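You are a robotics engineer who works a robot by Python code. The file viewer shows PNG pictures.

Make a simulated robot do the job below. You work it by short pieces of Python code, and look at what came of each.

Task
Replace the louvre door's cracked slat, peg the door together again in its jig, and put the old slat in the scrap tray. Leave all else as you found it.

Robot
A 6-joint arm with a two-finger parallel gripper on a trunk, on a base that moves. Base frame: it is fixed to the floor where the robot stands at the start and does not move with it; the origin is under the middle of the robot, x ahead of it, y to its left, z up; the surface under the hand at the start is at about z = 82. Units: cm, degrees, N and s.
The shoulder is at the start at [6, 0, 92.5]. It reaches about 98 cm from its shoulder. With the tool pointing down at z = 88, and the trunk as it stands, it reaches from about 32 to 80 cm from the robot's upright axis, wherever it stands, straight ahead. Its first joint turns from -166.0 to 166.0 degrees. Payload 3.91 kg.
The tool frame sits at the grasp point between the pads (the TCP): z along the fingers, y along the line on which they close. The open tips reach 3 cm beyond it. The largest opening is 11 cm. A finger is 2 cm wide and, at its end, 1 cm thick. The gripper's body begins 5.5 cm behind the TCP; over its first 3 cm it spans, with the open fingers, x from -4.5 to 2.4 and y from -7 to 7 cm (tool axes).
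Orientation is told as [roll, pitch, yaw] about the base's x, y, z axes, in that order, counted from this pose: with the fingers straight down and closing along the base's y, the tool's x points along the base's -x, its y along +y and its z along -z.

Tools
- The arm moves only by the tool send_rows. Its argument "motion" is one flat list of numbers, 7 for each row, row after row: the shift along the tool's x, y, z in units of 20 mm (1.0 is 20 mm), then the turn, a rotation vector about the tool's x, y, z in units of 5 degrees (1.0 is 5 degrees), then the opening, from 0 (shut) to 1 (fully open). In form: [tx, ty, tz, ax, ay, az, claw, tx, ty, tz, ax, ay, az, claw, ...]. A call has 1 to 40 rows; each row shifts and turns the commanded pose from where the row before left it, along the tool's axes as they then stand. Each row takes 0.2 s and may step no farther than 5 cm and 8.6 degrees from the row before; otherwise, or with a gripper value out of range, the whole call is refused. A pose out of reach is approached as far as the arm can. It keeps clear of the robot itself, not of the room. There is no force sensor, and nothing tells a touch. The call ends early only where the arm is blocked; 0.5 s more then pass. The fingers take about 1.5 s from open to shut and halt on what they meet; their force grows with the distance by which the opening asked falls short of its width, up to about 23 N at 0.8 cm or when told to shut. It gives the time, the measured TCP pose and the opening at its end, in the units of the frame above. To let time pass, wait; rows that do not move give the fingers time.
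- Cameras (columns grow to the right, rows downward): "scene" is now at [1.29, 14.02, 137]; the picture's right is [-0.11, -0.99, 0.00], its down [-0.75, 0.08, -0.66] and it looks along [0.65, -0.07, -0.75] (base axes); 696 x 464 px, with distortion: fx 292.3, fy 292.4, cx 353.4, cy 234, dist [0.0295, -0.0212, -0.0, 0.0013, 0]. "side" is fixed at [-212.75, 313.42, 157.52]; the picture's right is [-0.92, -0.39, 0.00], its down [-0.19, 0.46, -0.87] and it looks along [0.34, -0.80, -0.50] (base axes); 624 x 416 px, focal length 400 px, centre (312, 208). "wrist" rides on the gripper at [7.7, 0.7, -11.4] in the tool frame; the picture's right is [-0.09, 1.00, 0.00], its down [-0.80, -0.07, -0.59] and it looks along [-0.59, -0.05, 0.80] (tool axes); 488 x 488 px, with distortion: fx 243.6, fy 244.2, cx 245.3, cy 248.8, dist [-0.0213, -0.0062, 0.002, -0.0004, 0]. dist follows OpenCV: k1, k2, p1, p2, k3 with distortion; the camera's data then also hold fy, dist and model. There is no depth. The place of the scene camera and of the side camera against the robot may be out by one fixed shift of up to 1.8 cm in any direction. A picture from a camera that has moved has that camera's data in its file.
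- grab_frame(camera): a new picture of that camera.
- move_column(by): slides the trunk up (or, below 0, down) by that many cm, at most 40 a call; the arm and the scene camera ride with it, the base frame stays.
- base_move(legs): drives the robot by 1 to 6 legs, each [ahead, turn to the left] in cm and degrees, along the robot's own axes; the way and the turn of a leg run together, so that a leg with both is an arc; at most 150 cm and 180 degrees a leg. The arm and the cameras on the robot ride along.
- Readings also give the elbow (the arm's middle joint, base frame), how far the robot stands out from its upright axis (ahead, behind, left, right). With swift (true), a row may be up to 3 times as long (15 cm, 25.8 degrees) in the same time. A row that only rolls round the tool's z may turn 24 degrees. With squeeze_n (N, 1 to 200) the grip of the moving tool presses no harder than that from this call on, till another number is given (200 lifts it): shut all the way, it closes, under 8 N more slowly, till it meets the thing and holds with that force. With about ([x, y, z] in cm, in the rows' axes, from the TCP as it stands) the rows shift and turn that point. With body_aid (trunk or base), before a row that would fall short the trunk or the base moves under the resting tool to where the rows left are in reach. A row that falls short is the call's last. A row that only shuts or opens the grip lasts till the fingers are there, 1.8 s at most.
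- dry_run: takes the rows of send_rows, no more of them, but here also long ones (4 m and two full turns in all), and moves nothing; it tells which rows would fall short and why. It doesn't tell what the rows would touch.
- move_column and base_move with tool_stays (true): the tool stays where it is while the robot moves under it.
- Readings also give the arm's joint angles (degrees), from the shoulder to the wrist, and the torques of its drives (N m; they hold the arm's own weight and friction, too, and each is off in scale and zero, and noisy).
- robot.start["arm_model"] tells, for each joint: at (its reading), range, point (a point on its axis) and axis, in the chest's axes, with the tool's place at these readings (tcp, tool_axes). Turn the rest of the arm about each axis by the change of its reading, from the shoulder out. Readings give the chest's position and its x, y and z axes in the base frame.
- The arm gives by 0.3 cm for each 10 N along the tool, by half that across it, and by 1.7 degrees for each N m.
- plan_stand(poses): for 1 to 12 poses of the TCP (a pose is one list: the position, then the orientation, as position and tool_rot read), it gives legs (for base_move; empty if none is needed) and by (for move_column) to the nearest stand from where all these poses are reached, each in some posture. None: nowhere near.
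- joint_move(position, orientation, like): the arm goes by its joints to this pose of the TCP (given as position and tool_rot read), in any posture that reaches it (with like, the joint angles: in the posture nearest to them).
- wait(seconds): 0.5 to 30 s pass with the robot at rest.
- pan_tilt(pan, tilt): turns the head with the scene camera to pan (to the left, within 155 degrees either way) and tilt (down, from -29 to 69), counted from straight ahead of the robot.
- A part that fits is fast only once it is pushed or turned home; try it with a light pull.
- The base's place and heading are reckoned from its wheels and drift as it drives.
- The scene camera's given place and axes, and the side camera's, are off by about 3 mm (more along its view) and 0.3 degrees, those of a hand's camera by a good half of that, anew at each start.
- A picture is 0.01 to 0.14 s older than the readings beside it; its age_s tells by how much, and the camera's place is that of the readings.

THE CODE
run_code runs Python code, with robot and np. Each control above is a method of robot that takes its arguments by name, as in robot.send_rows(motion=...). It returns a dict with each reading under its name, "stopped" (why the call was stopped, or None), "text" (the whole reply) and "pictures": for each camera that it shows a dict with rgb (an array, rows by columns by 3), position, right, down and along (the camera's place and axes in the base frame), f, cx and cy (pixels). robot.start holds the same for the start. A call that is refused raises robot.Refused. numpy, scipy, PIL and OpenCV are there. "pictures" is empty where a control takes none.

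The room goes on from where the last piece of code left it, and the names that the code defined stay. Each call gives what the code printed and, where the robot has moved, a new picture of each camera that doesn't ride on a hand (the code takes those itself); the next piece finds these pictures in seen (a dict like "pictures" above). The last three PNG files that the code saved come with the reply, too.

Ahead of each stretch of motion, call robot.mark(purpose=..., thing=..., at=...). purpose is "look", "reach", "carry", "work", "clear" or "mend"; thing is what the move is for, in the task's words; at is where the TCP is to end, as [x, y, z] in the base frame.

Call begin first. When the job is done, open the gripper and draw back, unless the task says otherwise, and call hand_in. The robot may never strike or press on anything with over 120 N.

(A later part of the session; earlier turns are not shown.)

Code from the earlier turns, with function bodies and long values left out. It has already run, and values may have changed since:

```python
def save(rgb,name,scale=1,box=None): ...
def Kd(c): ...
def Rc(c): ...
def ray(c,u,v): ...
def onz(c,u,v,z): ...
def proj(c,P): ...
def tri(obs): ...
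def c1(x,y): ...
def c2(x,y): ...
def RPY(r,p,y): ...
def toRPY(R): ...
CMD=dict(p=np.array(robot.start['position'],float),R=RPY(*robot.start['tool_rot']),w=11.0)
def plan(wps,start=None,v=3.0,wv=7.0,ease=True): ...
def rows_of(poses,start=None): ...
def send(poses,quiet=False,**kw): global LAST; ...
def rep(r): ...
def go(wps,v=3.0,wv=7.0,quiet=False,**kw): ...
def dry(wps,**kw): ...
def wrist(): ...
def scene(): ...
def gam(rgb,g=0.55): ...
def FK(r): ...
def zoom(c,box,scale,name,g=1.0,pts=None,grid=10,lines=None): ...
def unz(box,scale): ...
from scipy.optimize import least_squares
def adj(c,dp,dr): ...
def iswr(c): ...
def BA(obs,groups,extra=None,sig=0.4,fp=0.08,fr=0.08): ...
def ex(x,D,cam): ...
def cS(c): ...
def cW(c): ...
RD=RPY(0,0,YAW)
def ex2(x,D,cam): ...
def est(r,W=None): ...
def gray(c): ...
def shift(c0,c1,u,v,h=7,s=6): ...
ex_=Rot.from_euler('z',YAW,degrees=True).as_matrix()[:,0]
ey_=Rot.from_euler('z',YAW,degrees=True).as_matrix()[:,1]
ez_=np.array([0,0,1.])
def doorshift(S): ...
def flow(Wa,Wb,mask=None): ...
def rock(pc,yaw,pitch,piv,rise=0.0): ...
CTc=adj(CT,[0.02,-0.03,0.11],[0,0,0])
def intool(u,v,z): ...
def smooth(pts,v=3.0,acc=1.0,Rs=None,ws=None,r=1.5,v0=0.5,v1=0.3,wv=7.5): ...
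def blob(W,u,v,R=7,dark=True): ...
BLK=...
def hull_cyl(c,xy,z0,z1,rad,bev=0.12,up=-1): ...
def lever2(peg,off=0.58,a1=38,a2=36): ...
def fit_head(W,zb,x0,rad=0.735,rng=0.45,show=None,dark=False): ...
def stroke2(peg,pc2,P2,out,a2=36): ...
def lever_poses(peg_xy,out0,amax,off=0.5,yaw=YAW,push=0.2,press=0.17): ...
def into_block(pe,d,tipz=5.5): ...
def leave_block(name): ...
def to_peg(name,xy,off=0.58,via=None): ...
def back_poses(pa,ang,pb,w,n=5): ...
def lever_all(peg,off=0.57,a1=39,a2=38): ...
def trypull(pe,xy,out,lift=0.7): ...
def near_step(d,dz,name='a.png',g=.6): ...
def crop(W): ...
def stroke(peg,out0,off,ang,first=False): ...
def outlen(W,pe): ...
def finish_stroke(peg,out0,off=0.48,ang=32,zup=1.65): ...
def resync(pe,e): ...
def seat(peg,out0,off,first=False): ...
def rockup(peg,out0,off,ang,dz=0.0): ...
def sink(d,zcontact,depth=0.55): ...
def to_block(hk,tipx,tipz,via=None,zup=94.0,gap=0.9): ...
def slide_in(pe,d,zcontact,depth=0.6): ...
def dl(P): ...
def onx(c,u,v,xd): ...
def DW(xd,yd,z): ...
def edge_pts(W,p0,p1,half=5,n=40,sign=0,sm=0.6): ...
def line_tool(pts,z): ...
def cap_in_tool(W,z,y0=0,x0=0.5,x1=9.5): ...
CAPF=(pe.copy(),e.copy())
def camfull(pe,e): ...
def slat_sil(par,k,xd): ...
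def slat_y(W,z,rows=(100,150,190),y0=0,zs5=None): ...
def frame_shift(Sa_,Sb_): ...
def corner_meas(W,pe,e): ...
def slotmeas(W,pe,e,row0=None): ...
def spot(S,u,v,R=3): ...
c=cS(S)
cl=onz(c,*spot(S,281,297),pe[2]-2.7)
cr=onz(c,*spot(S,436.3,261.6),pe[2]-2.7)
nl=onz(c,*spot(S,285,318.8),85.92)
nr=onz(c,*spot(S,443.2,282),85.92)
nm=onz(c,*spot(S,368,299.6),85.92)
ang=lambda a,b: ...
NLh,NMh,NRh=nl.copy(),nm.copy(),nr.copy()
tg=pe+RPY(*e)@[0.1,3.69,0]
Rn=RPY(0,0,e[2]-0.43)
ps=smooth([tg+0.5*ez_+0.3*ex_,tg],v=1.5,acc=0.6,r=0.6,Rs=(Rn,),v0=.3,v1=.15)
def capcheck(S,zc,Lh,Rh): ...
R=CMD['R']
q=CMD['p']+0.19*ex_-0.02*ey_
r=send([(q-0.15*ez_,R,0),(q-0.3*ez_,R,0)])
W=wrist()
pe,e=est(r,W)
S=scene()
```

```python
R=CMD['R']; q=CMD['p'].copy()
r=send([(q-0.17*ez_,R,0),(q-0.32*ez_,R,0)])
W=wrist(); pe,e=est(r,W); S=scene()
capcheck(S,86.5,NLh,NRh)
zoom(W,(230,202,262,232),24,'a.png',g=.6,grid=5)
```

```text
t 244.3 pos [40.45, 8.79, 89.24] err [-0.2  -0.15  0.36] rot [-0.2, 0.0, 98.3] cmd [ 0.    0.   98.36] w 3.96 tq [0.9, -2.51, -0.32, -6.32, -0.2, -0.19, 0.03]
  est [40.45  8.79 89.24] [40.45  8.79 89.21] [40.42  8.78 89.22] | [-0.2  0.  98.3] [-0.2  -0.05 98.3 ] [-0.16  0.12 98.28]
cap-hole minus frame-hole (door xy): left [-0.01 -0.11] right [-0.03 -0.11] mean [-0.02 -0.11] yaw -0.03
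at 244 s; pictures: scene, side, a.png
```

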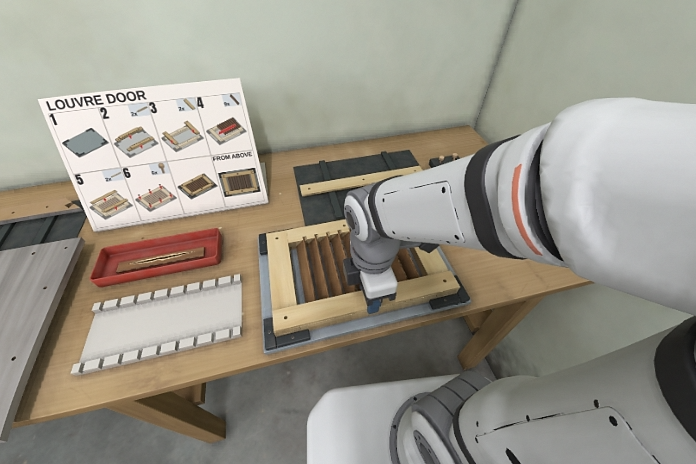

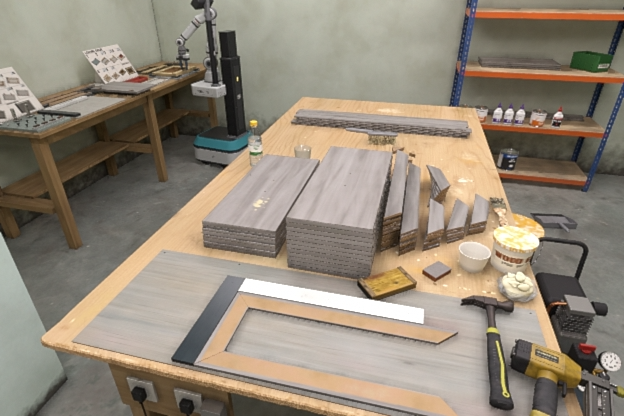

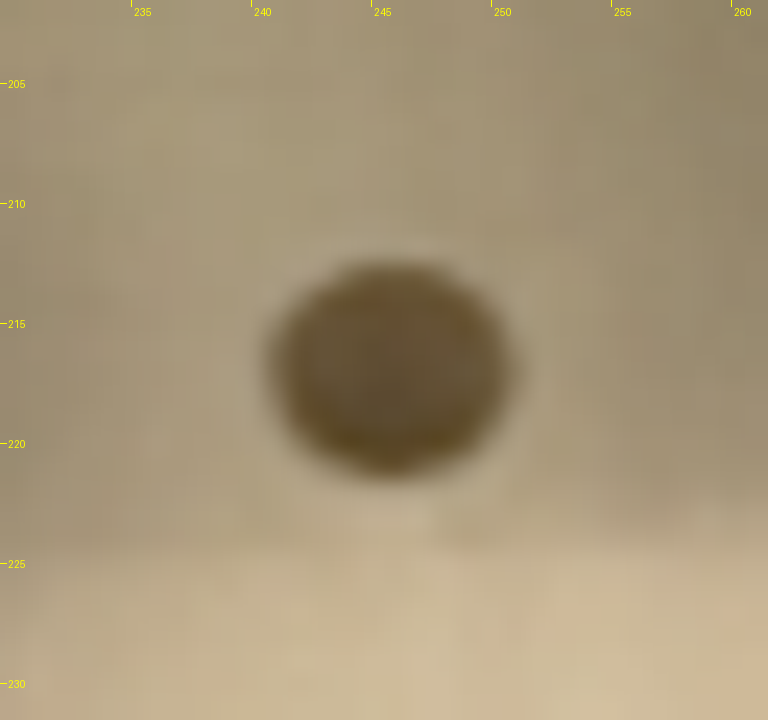

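```python
R=CMD['R']; q=CMD['p']+0.07*ey_+0.08*ez_
r=send([(q,R,0)])
W=wrist(); pe,e=est(r,W); S=scene()
capcheck(S,86.5,NLh,NRh)
zoom(W,(230,202,262,232),24,'a.png',g=.6,grid=5)
```

```text
t 245.0 pos [40.46, 8.98, 89.21] err [-0.18 -0.03  0.25] rot [-0.2, 0.0, 98.2] cmd [ 0.    0.   98.36] w 3.96 tq [0.28, -2.22, -0.37, -7.5, 0.06, -0.03, 0.07]
  est [40.46  8.98 89.21] [40.4   8.88 89.19] [40.43  8.97 89.17] | [-0.2  0.  98.2] [-0.12  0.04 98.37] [-0.1   0.18 98.21]
cap-hole minus frame-hole (door xy): left [-0.04 -0.02] right [-0.03 -0.01] mean [-0.03 -0.02] yaw 0.03
at 245 s; pictures: scene, side, a.png
```

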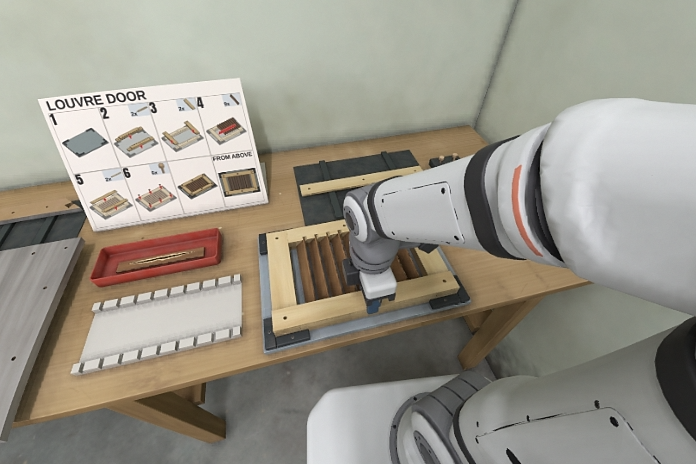

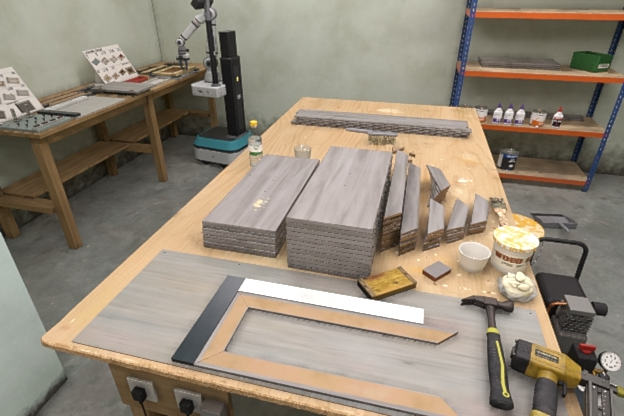

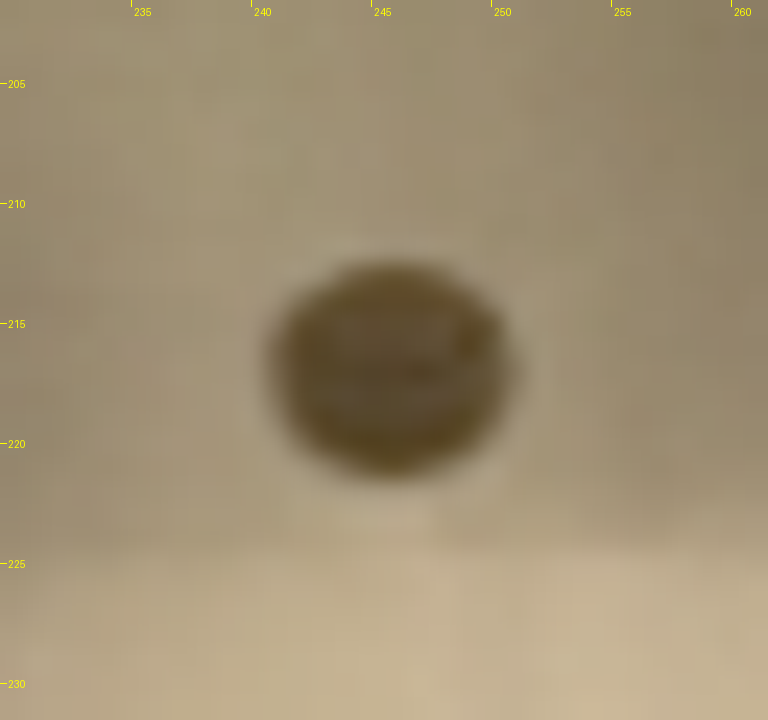

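```python
R=CMD['R']; q=CMD['p'].copy()
robot.mark(purpose='clear',thing='near cap strip',at=[float(v) for v in q+2.5*ez_])
send([(q,R,5.3)],quiet=True)
tg=CAPF[0].copy(); tg[2]=88.1
ps=smooth([q+3.2*ez_,np.array([tg[0]-3,tg[1],92.2]),tg],v=4.2,r=2.0,Rs=(RPY(0,0,98.5),),v0=.4,v1=.2)
r=send(ps[:2],quiet=True) if False else None
robot.mark(purpose='reach',thing='far cap strip',at=[float(v) for v in CAPF[0]])
r=send(ps)
W=wrist(); pe,e=est(r,W); S=scene()
zt_=pe[2]-83.83
y,a,wd=cap_in_tool(W,zt_); print(y,a,wd)
uv=proj(CTc,[0,y,zt_])[0]; b=blob(W,*uv); hx=intool(b[0],b[1],zt_); print(b,hx)
save(gam(W['rgb'],.8),'a.png',2)
zoom(S,(255,195,475,345),6,'c.png',g=.9,grid=20)
capcheck(S,86.5,NLh,NRh)
```

```text
t 249.1 pos [79.14, 4.63, 88.34] err [-0.25 -0.14  0.24] rot [-0.1, 0.0, 98.3] cmd [ 0.   0.  98.5] w 5.35 tq [0.39, -17.55, -0.14, -9.53, -0.04, -0.11, 0.04]
  est [79.14  4.63 88.34] [79.17  4.68 88.36] [79.2   4.48 88.32] | [-0.1  0.  98.3] [-0.11  0.   98.3 ] [-0.06  0.05 98.21]
  edges [[-2.24 -0.3   0.01]
 [ 1.77 -0.26  0.  ]]
-0.23281924449159663 -0.2814034406270675 4.012558457210783
[242.51 203.15   4.35] [ 0.14 -0.23  4.51]
cap-hole minus frame-hole (door xy): left [-0.03 -0.01] right [0.28 0.32] mean [0.13 0.16] yaw 0.57
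at 249 s; pictures: scene, side, a.png, c.png
```

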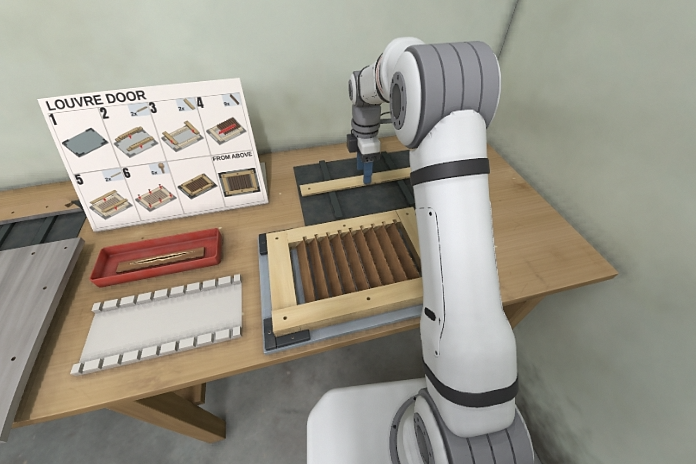

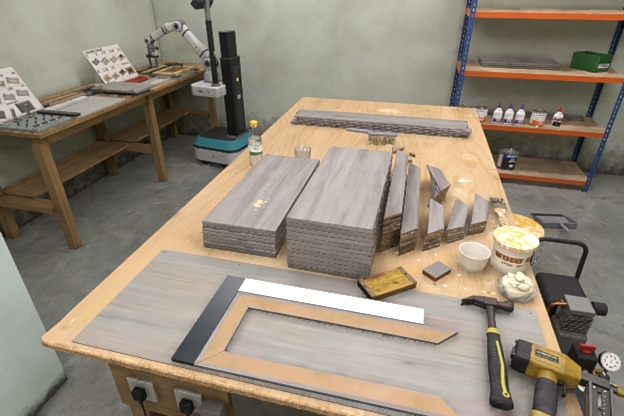

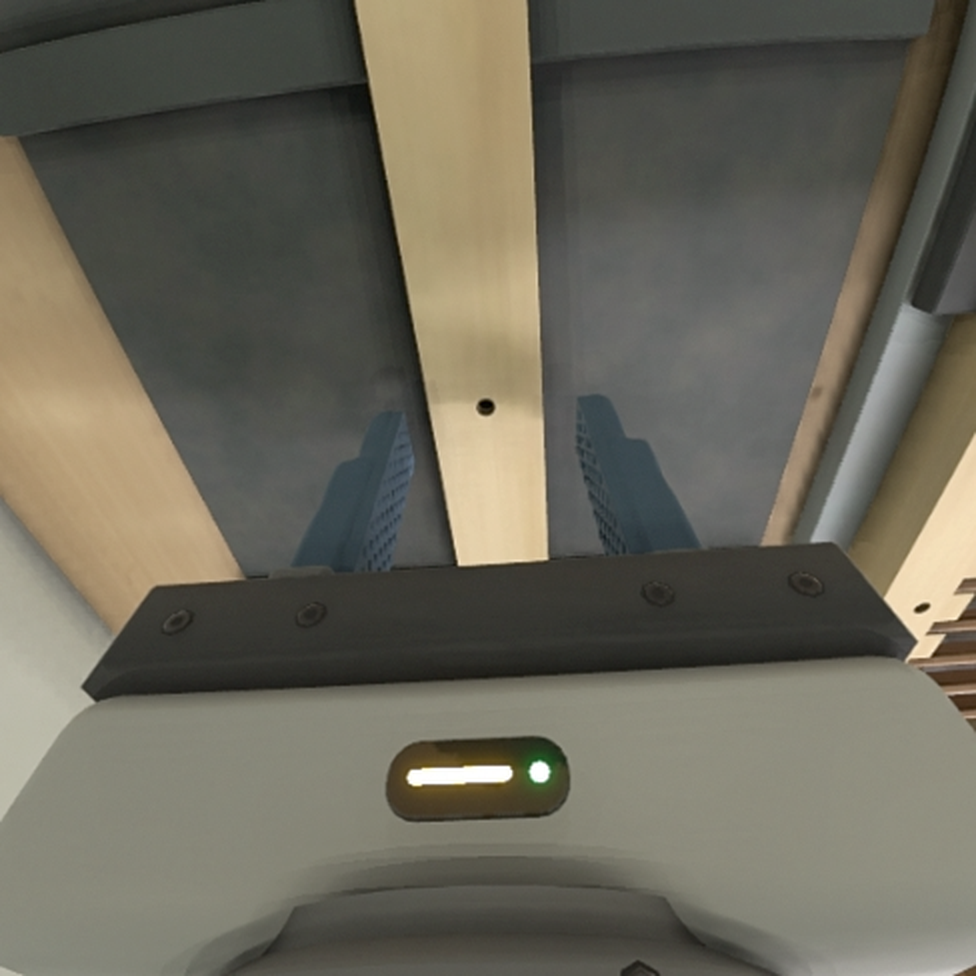

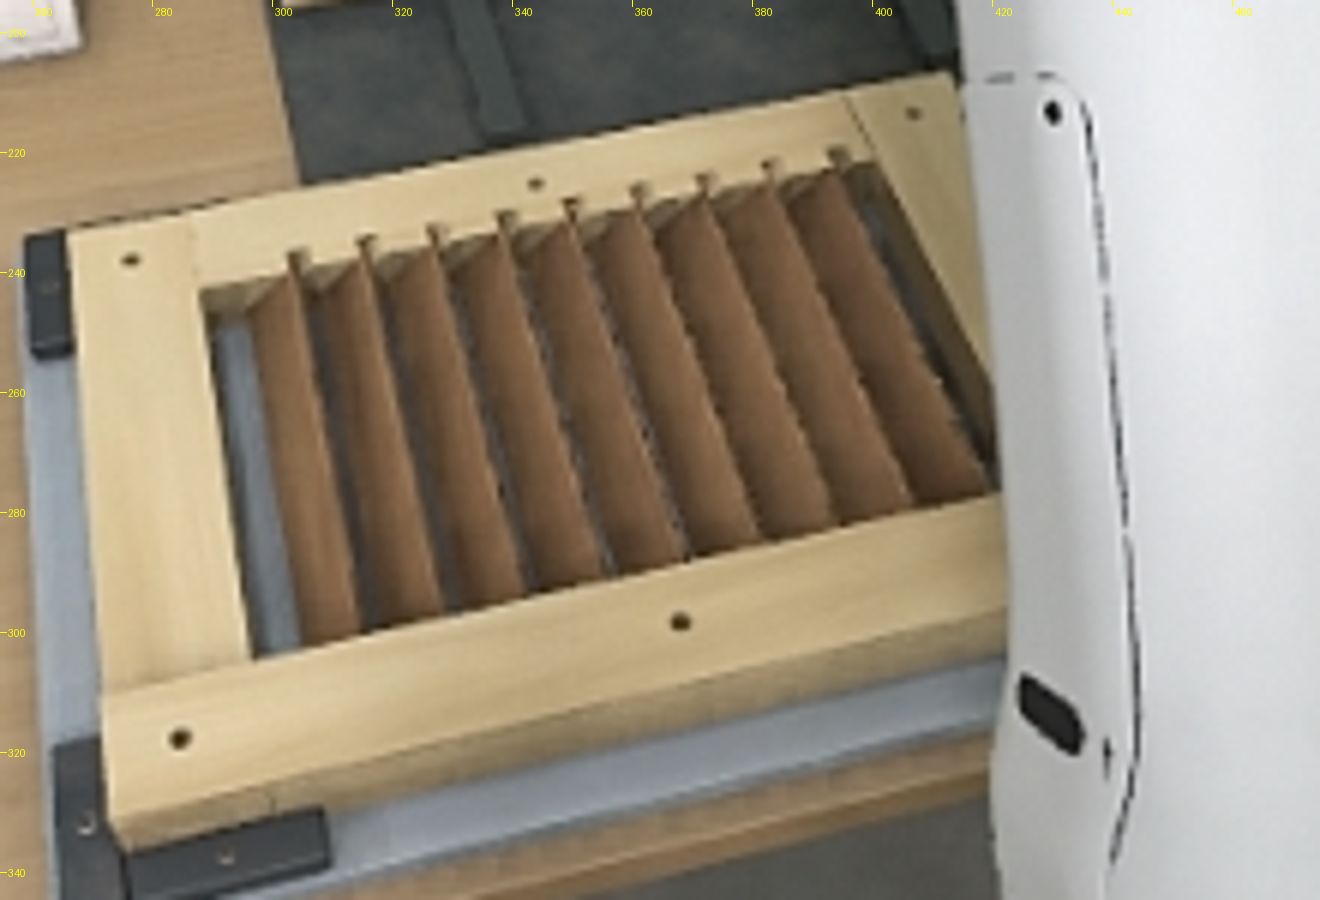

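```python
c=cS(S); Sfar=S
FLh=onz(c,*spot(S,276.5,237.7),85.92); FMh=onz(c,*spot(S,344,225),85.92); FRh=onz(c,*spot(S,407,213.3),85.92)
print(dl(FLh),dl(FMh),dl(FRh),ang(FLh,FRh),np.linalg.norm(FLh-FRh),FMh)
print('near cap mid',dl(onz(c,*spot(S,368.2,298.2),86.5)),dl(NMh))
resync(pe,e)
tg=pe+RPY(*e)@[hx[0]*.8,hx[1]*.8,zt_-2.62]; tg[2]=86.42; Rn=RPY(0,0,98.4)
ps=smooth([tg],v=1.0,Rs=(Rn,),ws=(4.8,0,1),v0=.4,v1=.25)
r=send(ps+[(tg,Rn,0)])
W=wrist(); pe,e=est(r,W)
zt_=pe[2]-83.83
y,a,wd=cap_in_tool(W,zt_,x0=2); print(y,a,wd)
uv=proj(CTc,[0,y,zt_])[0]; b=blob(W,*uv); print(b,intool(b[0],b[1],zt_))
```

```text
[10.15 15.7  85.92] [10.11 -0.06 85.92] [ 10.02 -15.92  85.92] 98.15934176206181 31.617558871990834 [60.36 11.76 85.92]
near cap mid [-10.06  -0.01  86.5 ] [-10.03   0.    85.92]
t 251.1 pos [79.36, 4.56, 86.4] err [-0.01  0.05 -0.02] rot [-0.2, 0.0, 98.3] cmd [ 0.   0.  98.4] w 3.96 tq [0.34, -17.56, -0.14, -8.83, -0.3, 0.0, 0.08]
  est [79.36  4.56 86.4 ] [79.47  4.59 86.37] [79.38  4.42 86.35] | [-0.2  0.  98.3] [-0.21  0.01 98.4 ] [-0.11  0.23 98.26]
  edges [[-2.02 -0.23  0.01]
 [ 1.99 -0.16  0.  ]]
-0.01620010545898798 -0.1947697063874677 4.01194431897877
[245.7  219.23   4.59] [-0.06 -0.02  2.55]
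at 251 s; pictures: scene, side
```

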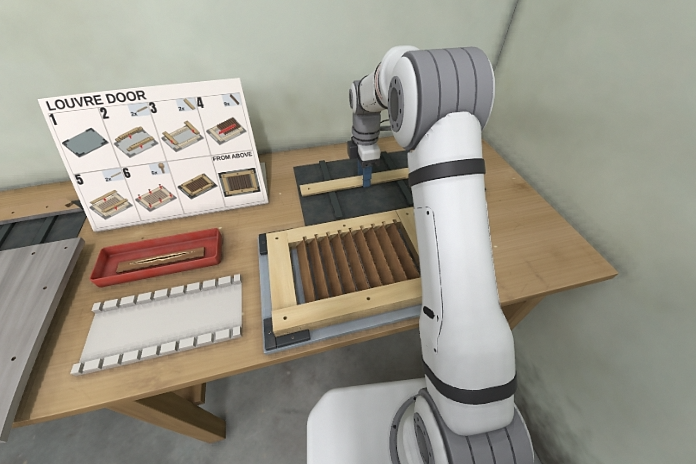

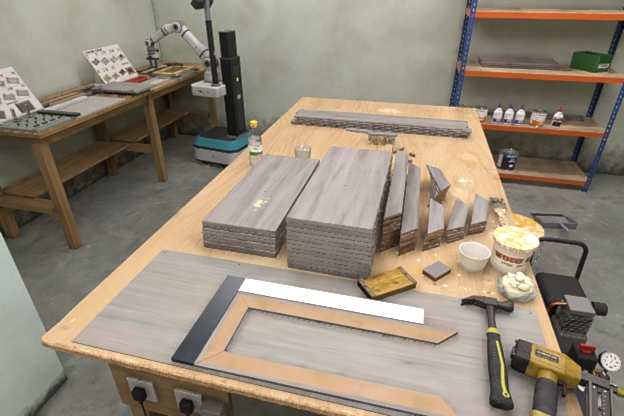

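```python
resync(pe,e); ZT=2.53
p0=CMD['p'].copy(); FMb=np.array([FMh[0],FMh[1],0])
robot.mark(purpose='carry',thing='far cap strip',at=[FMh[0],FMh[1],89.05])
hov=FMb+3.3*ex_+90.5*ez_
ps=smooth([p0+4.8*ez_,hov+3*ex_+0.6*ez_,hov],v=3.2,acc=0.8,r=2.5,Rs=(RPY(0,0,97.85),),v0=.3,v1=.15)
r=send(ps)
W=wrist(); pe,e=est(r,W); S=scene()
y,a,wd=cap_in_tool(W,ZT,x0=2); print(y,a,wd)
uv=proj(CTc,[0,y,ZT])[0]; b=blob(W,*uv); hc=intool(b[0],b[1],ZT); print(b,hc)
zs=pe[2]-85.92
uv=proj(camfull(pe,e),FMh)[0]; b=blob(W,*uv); hN=intool(b[0],b[1],zs); print(uv,b,hN,pe+RPY(*e)@hN)
save(gam(W['rgb'],.8),'a.png',2)
zoom(S,(255,175,475,300),6,'c.png',g=.9,grid=20)
```

```text
t 253.8 pos [63.75, 11.95, 90.32] err [ 0.12 -0.3  -0.18] rot [0.2, -0.1, 98.3] cmd [ 0.    0.   97.85] w 3.96 tq [0.11, -12.51, -0.33, -9.33, -0.05, 0.03, 0.05]
  est [63.75 11.95 90.32] [63.71 12.08 90.43] [63.69 11.99 90.37] | [ 0.2 -0.1 98.3] [ 0.2  -0.06 98.34] [ 0.3   0.01 98.31]
  edges [[-2.02 -0.23  0.  ]
 [ 1.98 -0.14  0.  ]]
-0.01701645014298747 -0.18682352025224566 3.9968984333109083
[245.88 219.26   4.7 ] [-0.05 -0.    2.53]
[293.04 204.42] [294.51 201.93   3.58] [-0.05  3.43  4.45] [60.3  11.56 85.93]
at 254 s; pictures: scene, side, a.png, c.png
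```

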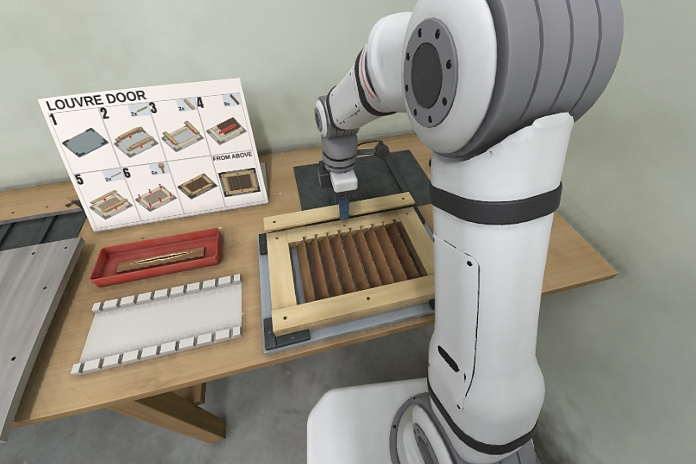

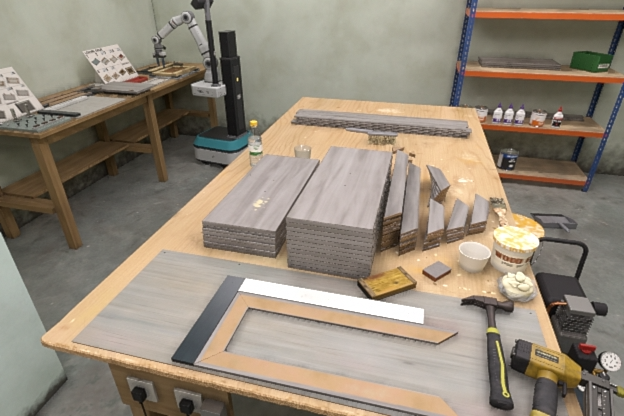

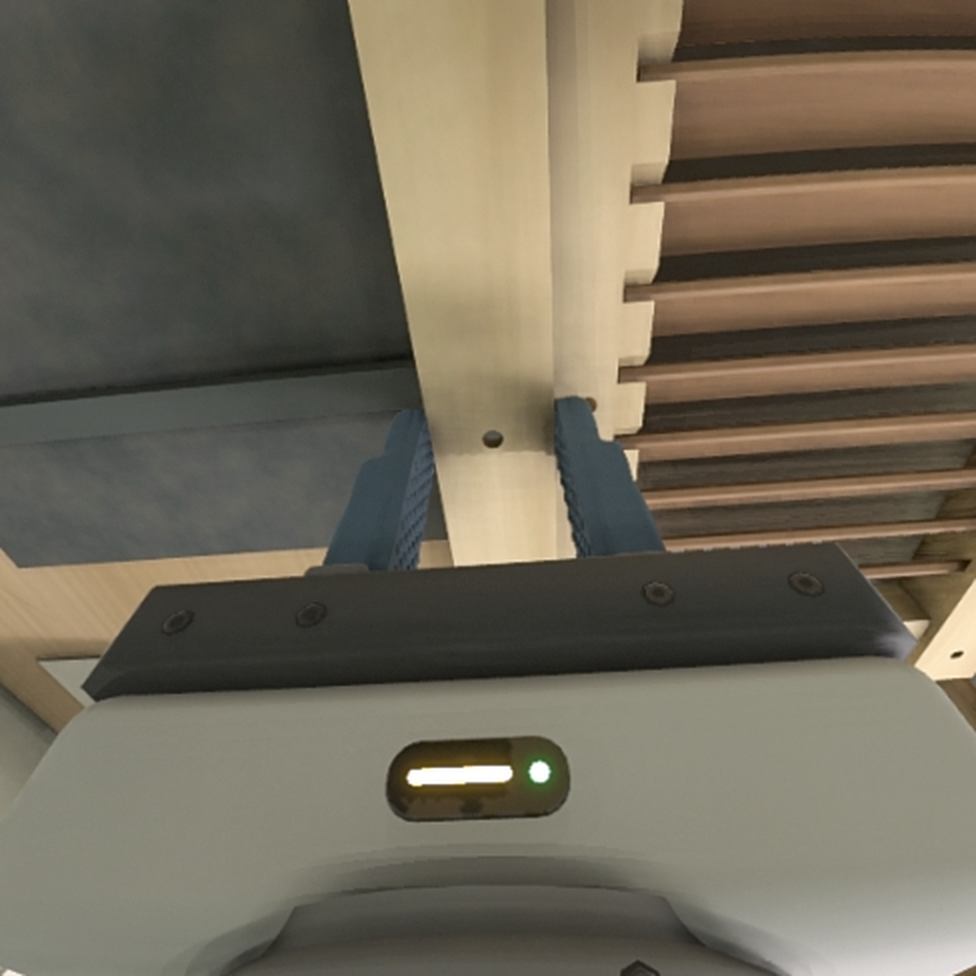

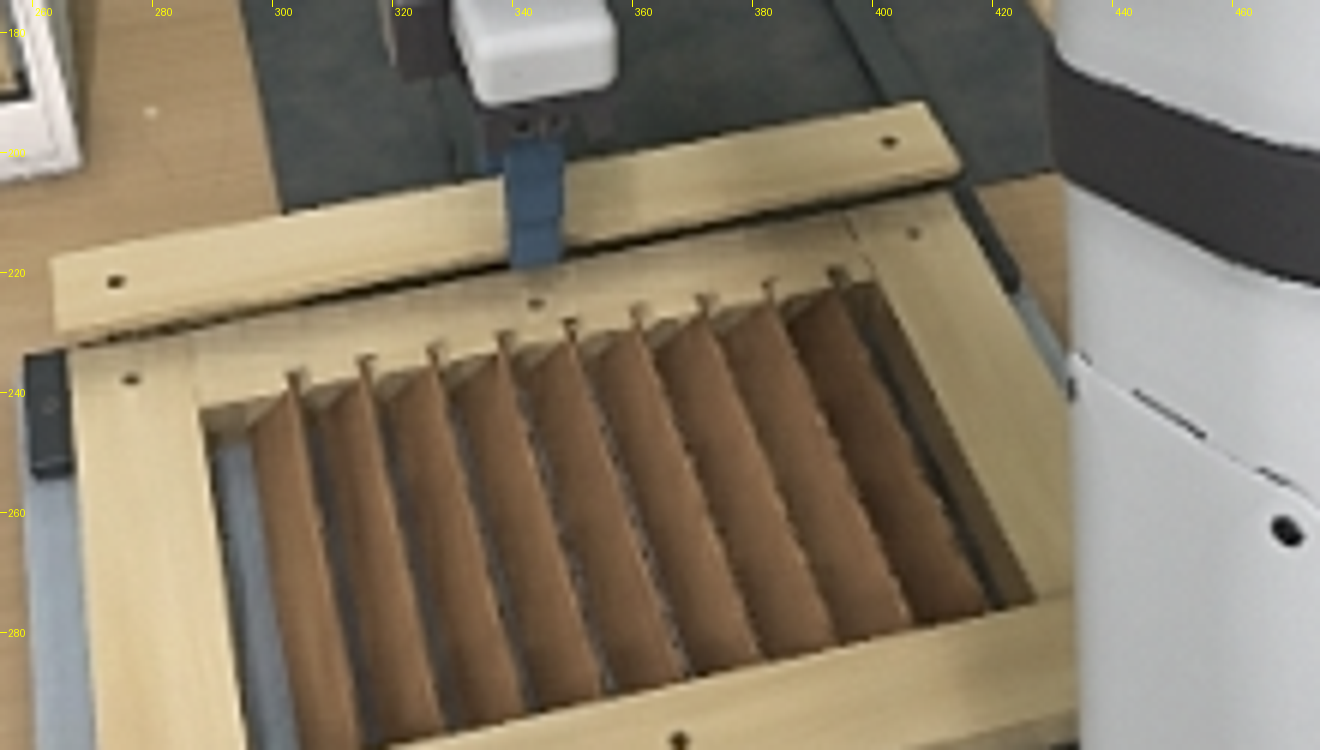

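```python
c=cS(S); zc=pe[2]-ZT
FL2=onz(c,*spot(S,276.5,237.7),85.92); FM2=onz(c,*spot(S,344,225),85.92); FR2=onz(c,*spot(S,407,213.3),85.92)
print(dl(FL2),dl(FM2),dl(FR2))
cl=onz(c,*spot(S,274,221.5),zc); cr=onz(c,*spot(S,403,198.2),zc)
print(cl,cr,(cl+cr)/2,np.linalg.norm(cl-cr),ang(cl,cr),ang(FL2,FR2))
print('rel',RPY(*e).T@((FL2+FR2)/2-(cl+cr)/2),RPY(*e).T@(FM2-(cl+cr)/2), 'tcp vs cap',(cl+cr)/2-pe)
zoom(W,(280,187,316,217),22,'b.png',g=.8,grid=5)
# inner edge of the stile between the slots
P=[]
for r0,r1 in ((45,75),(105,130),(153,175)):
    u0=np.interp([r0,r1],[0,235],[341,319.5]); P+=list(edge_pts(W,(u0[0],r0),(u0[1],r1),half=4,n=8,sign=-1))
print(line_tool(np.array(P),zs))
zoom(W,(280,0,370,240),4,'a.png',g=.8,pts=P[::2],grid=20)
```

```text
[10.19 15.69 85.92] [10.14 -0.05 85.92] [ 10.04 -15.92  85.92]
[61.45 27.81 87.84] [66.06 -3.44 87.84] [63.76 12.19 87.84] 31.58790361185324 98.38397883171716 98.14144463014144
rel [-0.02  3.41  1.93] [-0.08  3.38  1.93] tcp vs cap [ 0.04  0.18 -2.53]
(np.float64(5.320884370067466), np.float64(0.2127153458506068), np.float64(0.004656521810877383))
at 254 s; pictures: b.png, a.png
```

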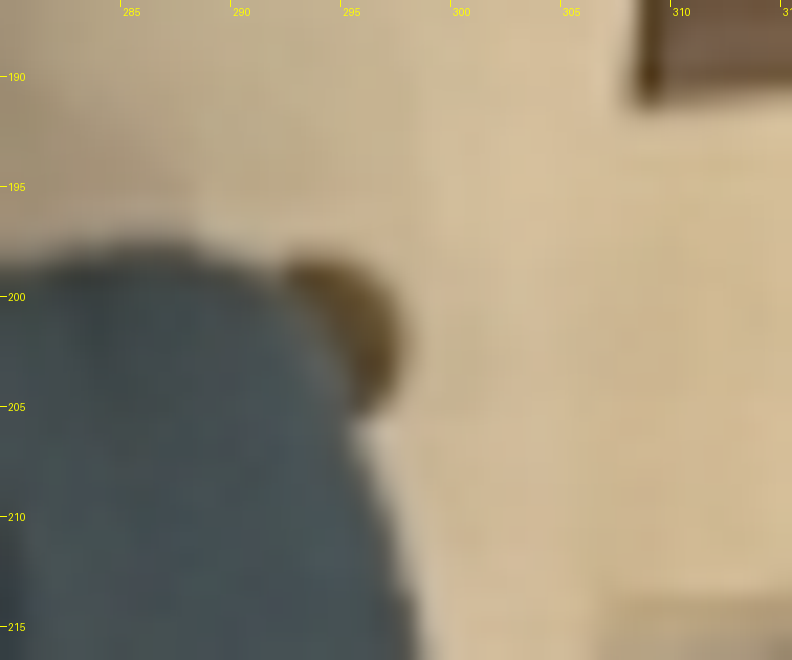

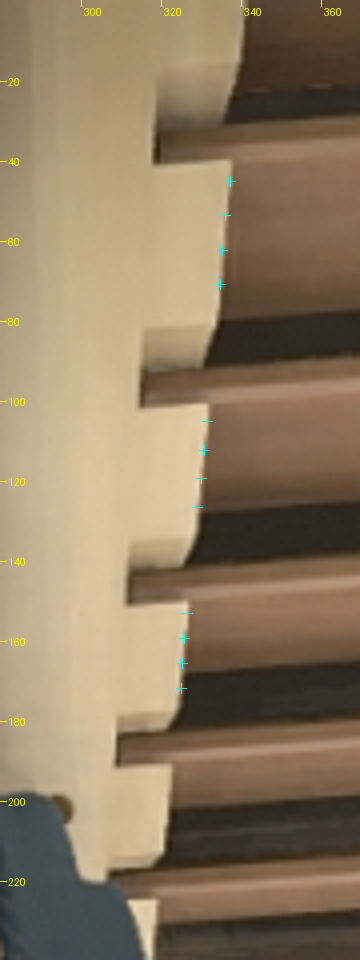

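```python
FLh,FMh,FRh=(FLh+FL2)/2,(FMh+FM2)/2,(FRh+FR2)/2
pm=(pe+CMD['p'])/2; em=(e+toRPY(CMD['R']))/2
tg=pe+RPY(*e)@[-0.04,3.39,0]; tg[2]=86.5+ZT+0.35; Rn=RPY(0,0,e[2]-0.32)
resync(pm,em)
ps=smooth([tg+0.5*ez_+0.3*ex_,tg],v=1.5,acc=0.6,r=0.6,Rs=(Rn,),v0=.3,v1=.15)
r=send(ps)
W=wrist(); pe,e=est(r,W); S=scene()
zoom(S,(255,175,475,300),6,'c.png',g=.9,grid=20)
capcheck(S,pe[2]-ZT,FLh,FRh)
zoom(W,(230,204,262,234),24,'a.png',g=.6,grid=5)
```

```text
t 255.2 pos [60.42, 11.54, 89.34] err [ 0.06 -0.02 -0.04] rot [0.2, 0.0, 97.7] cmd [ 0.  0. 98.] w 3.96 tq [-0.09, -11.19, -0.44, -8.53, -0.02, -0.07, 0.08]
  est [60.42 11.54 89.34] [60.41 11.46 89.46] [60.36 11.38 89.39] | [ 0.2  0.  97.7] [ 0.2  -0.06 97.84] [ 0.31  0.06 97.76]
cap-hole minus frame-hole (door xy): left [ 0.18 -0.16] right [ 0.09 -0.16] mean [ 0.14 -0.16] yaw -0.16
at 255 s; pictures: scene, side, c.png, a.png
```

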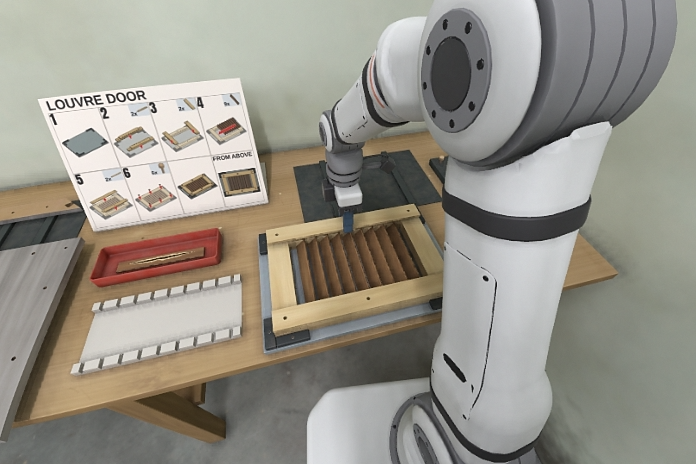

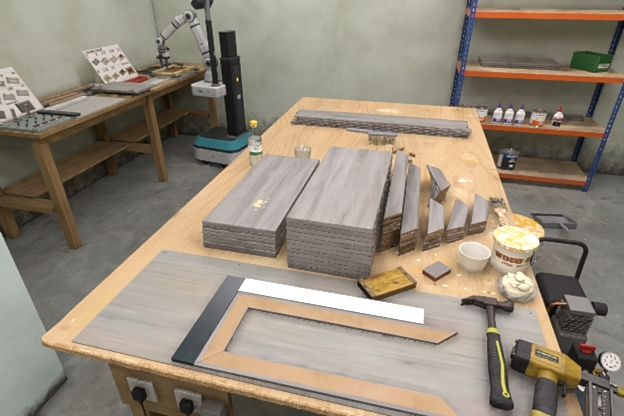

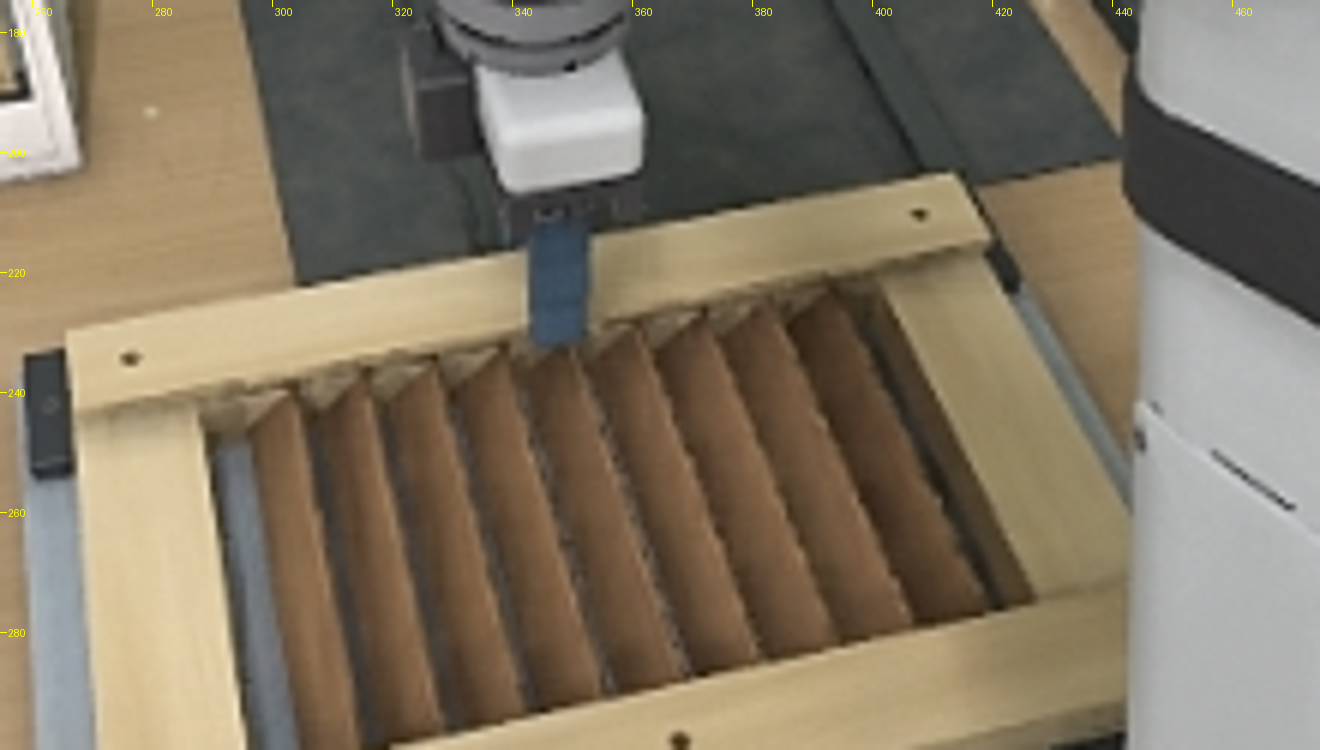

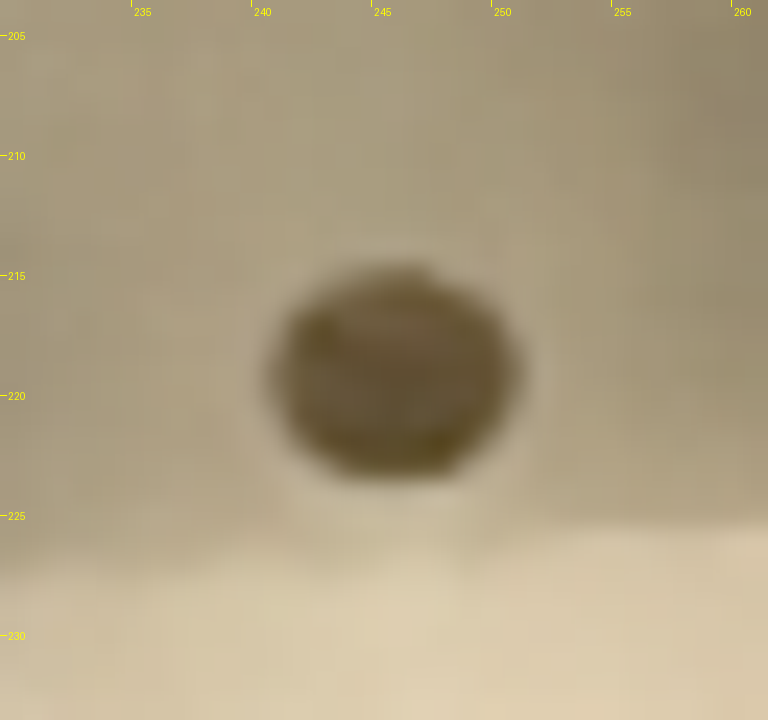

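```python
R=RPY(0,0,toRPY(CMD['R'])[2]+0.14); q=CMD['p']-0.08*ex_+0.12*ey_
r=send([(q-0.12*ez_,R,0),(q-0.28*ez_,R,0),(q-0.4*ez_,R,0)])
W=wrist(); pe,e=est(r,W); S=scene()
capcheck(S,max(86.5,pe[2]-ZT),FLh,FRh)
zoom(W,(230,204,262,234),24,'a.png',g=.6,grid=5)
```

```text
t 256.1 pos [60.29, 11.49, 89.04] err [ 0.03 -0.17  0.06] rot [0.1, 0.1, 97.7] cmd [ 0.    0.   98.14] w 3.96 tq [-0.2, -10.75, -0.19, -7.89, -0.17, -0.1, 0.1]
  est [60.29 11.49 89.04] [60.34 11.52 89.1 ] [60.19 11.37 89.12] | [ 0.1  0.1 97.7] [ 0.1  -0.07 97.84] [ 0.22  0.   97.78]
cap-hole minus frame-hole (door xy): left [ 0.03 -0.16] right [-0.02 -0.11] mean [ 0.   -0.14] yaw -0.08
at 256 s; pictures: scene, side, a.png
```

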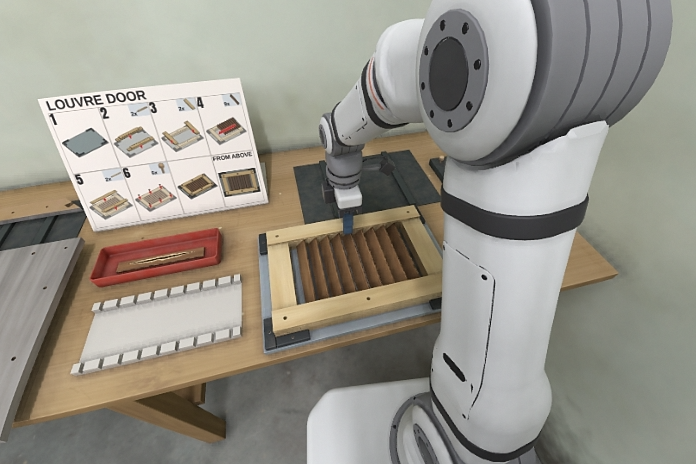

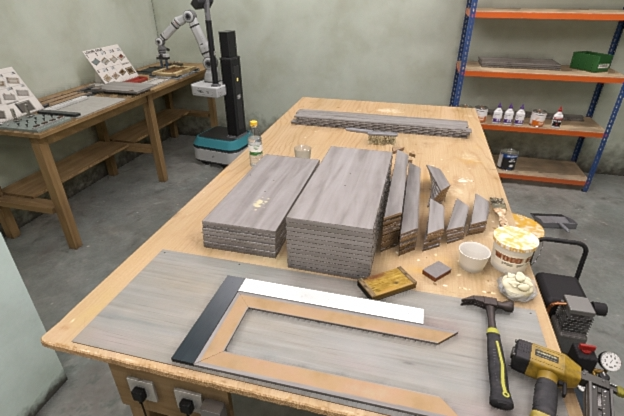

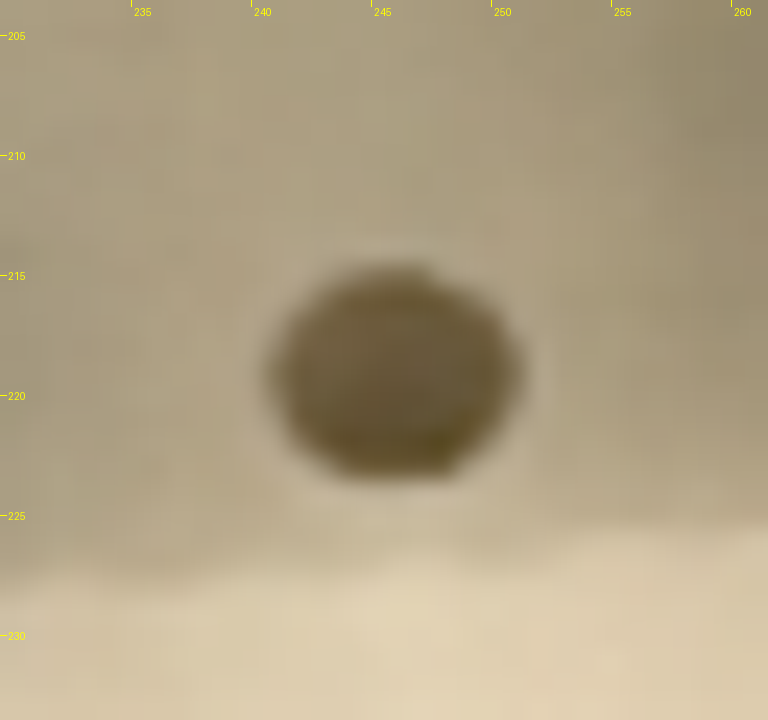

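```python
R=CMD['R']; q=CMD['p']+0.11*ey_
r=send([(q,R,0)])
W=wrist(); pe,e=est(r,W); S=scene()
capcheck(S,86.5,FLh,FRh)
zoom(W,(230,204,262,234),24,'a.png',g=.6,grid=5)
```

```text
t 256.6 pos [60.15, 11.66, 89.01] err [-0.09 -0.11  0.03] rot [0.1, 0.0, 97.6] cmd [ 0.    0.   98.14] w 3.96 tq [-0.33, -11.42, -0.45, -7.89, -0.12, 0.05, 0.08]
  est [60.15 11.66 89.01] [60.22 11.64 89.04] [60.18 11.56 89.  ] | [ 0.1  0.  97.6] [ 0.2  -0.05 97.84] [ 0.16  0.08 97.74]
cap-hole minus frame-hole (door xy): left [0.04 0.01] right [-0.08  0.  ] mean [-0.02  0.  ] yaw -0.23
at 257 s; pictures: scene, side, a.png
```

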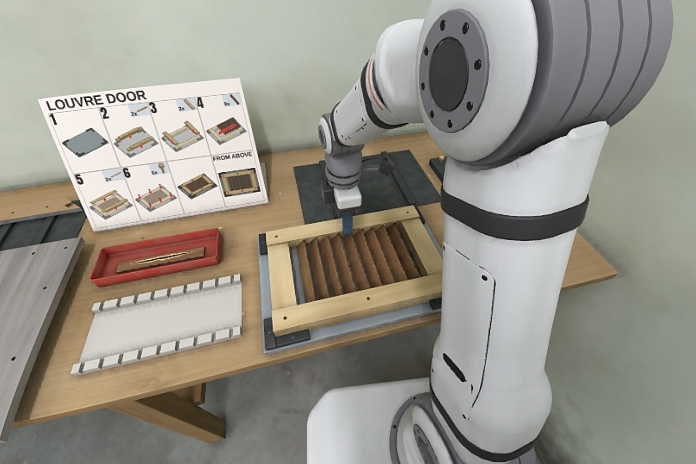

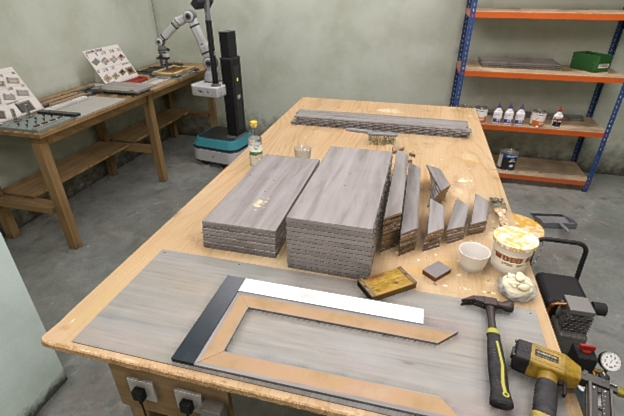

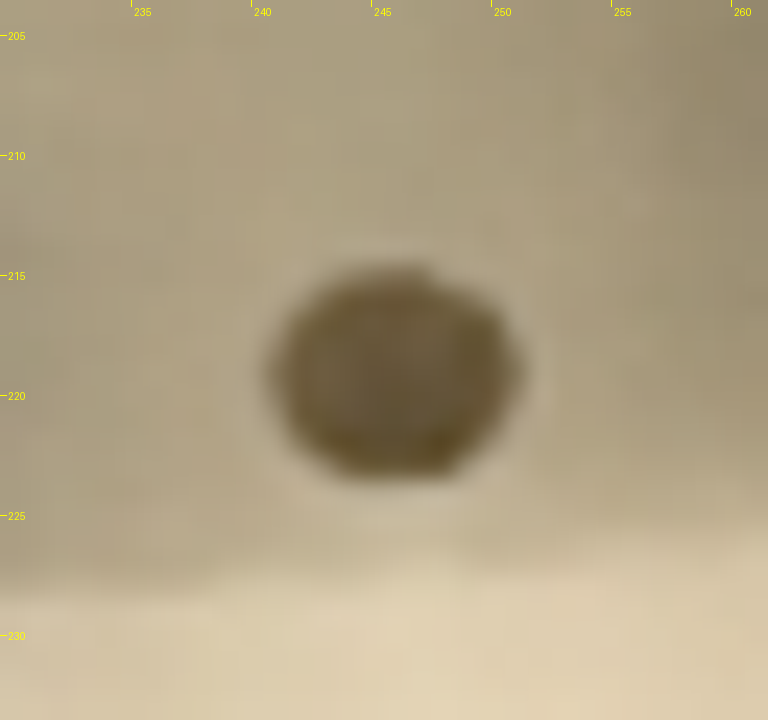

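```python
R=RPY(0,0,toRPY(CMD['R'])[2]+0.2); q=CMD['p']+0.02*ex_
r=send([(q,R,0)])
W=wrist(); pe,e=est(r,W)
def scene_avg(n=4):
    Ss=[scene() for i in range(n)]; S=dict(Ss[-1]); S['rgb']=np.mean([np.asarray(s_['rgb'],float) for s_ in Ss],0).round().astype(np.uint8); return S
S=scene_avg()
capcheck(S,86.5,FLh,FRh)
```

```text
t 257.0 pos [60.14, 11.69, 89.01] err [-0.12 -0.09  0.03] rot [0.1, -0.1, 98.3] cmd [ 0.    0.   98.34] w 3.96 tq [0.61, -10.87, -0.33, -8.17, 0.16, -0.11, 0.08]
  est [60.14 11.69 89.01] [60.25 11.69 89.04] [60.31 11.6  89.06] | [ 0.1 -0.1 98.3] [ 0.11 -0.14 98.17] [ 0.16  0.03 98.14]
cap-hole minus frame-hole (door xy): left [-0.02  0.03] right [-0.05  0.01] mean [-0.04  0.02] yaw -0.05
at 257 s; pictures: scene, side
```

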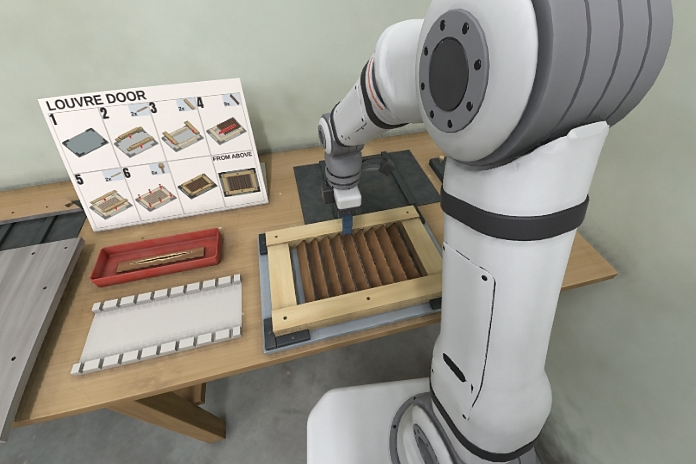

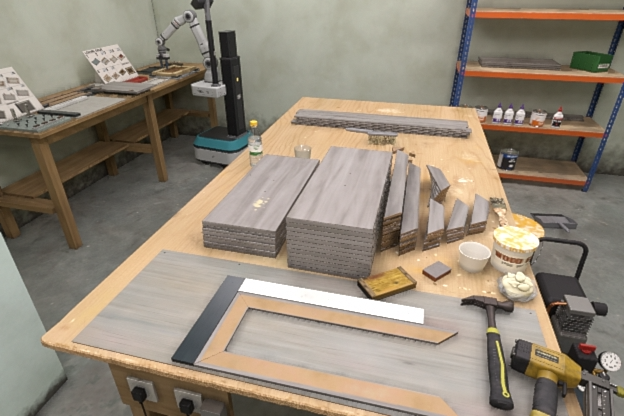

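```python
R=CMD['R']; q=CMD['p'].copy()
robot.mark(purpose='clear',thing='far cap strip',at=[float(v) for v in q+2.5*ez_])
send([(q,R,5.2)],quiet=True)
resync(pe,e)
tg=np.array([*BLK['h1'],90.6])
robot.mark(purpose='reach',thing='peg',at=[tg[0],tg[1],88.7])
ps=smooth([CMD['p']+3.5*ez_,tg+2.2*ez_,tg],v=4.0,r=2.0,Rs=(RD,0.06,0.92),ws=(2.5,0.15,0.7),v0=.4,v1=.2)
r=send(ps)
W=wrist(); pe,e=est(r,W); S=scene()
save(gam(W['rgb'],.8),'a.png',2)
zoom(W,(205,160,285,250),10,'b.png',g=.8,grid=5)
```

```text
t 261.9 pos [72.55, -21.07, 90.64] err [-0.19 -0.02  0.04] rot [0.2, -0.3, 8.3] cmd [0.  0.  8.4] w 2.52 tq [0.3, -15.87, -0.27, -9.9, -0.06, -0.09, 0.04]
  est [ 72.55 -21.07  90.64] [ 72.61 -21.06  90.67] [ 72.58 -21.23  90.58] | [ 0.2 -0.3  8.3] [ 0.11 -0.18  8.51] [ 0.18 -0.02  8.43]
at 262 s; pictures: scene, side, a.png, b.png
```

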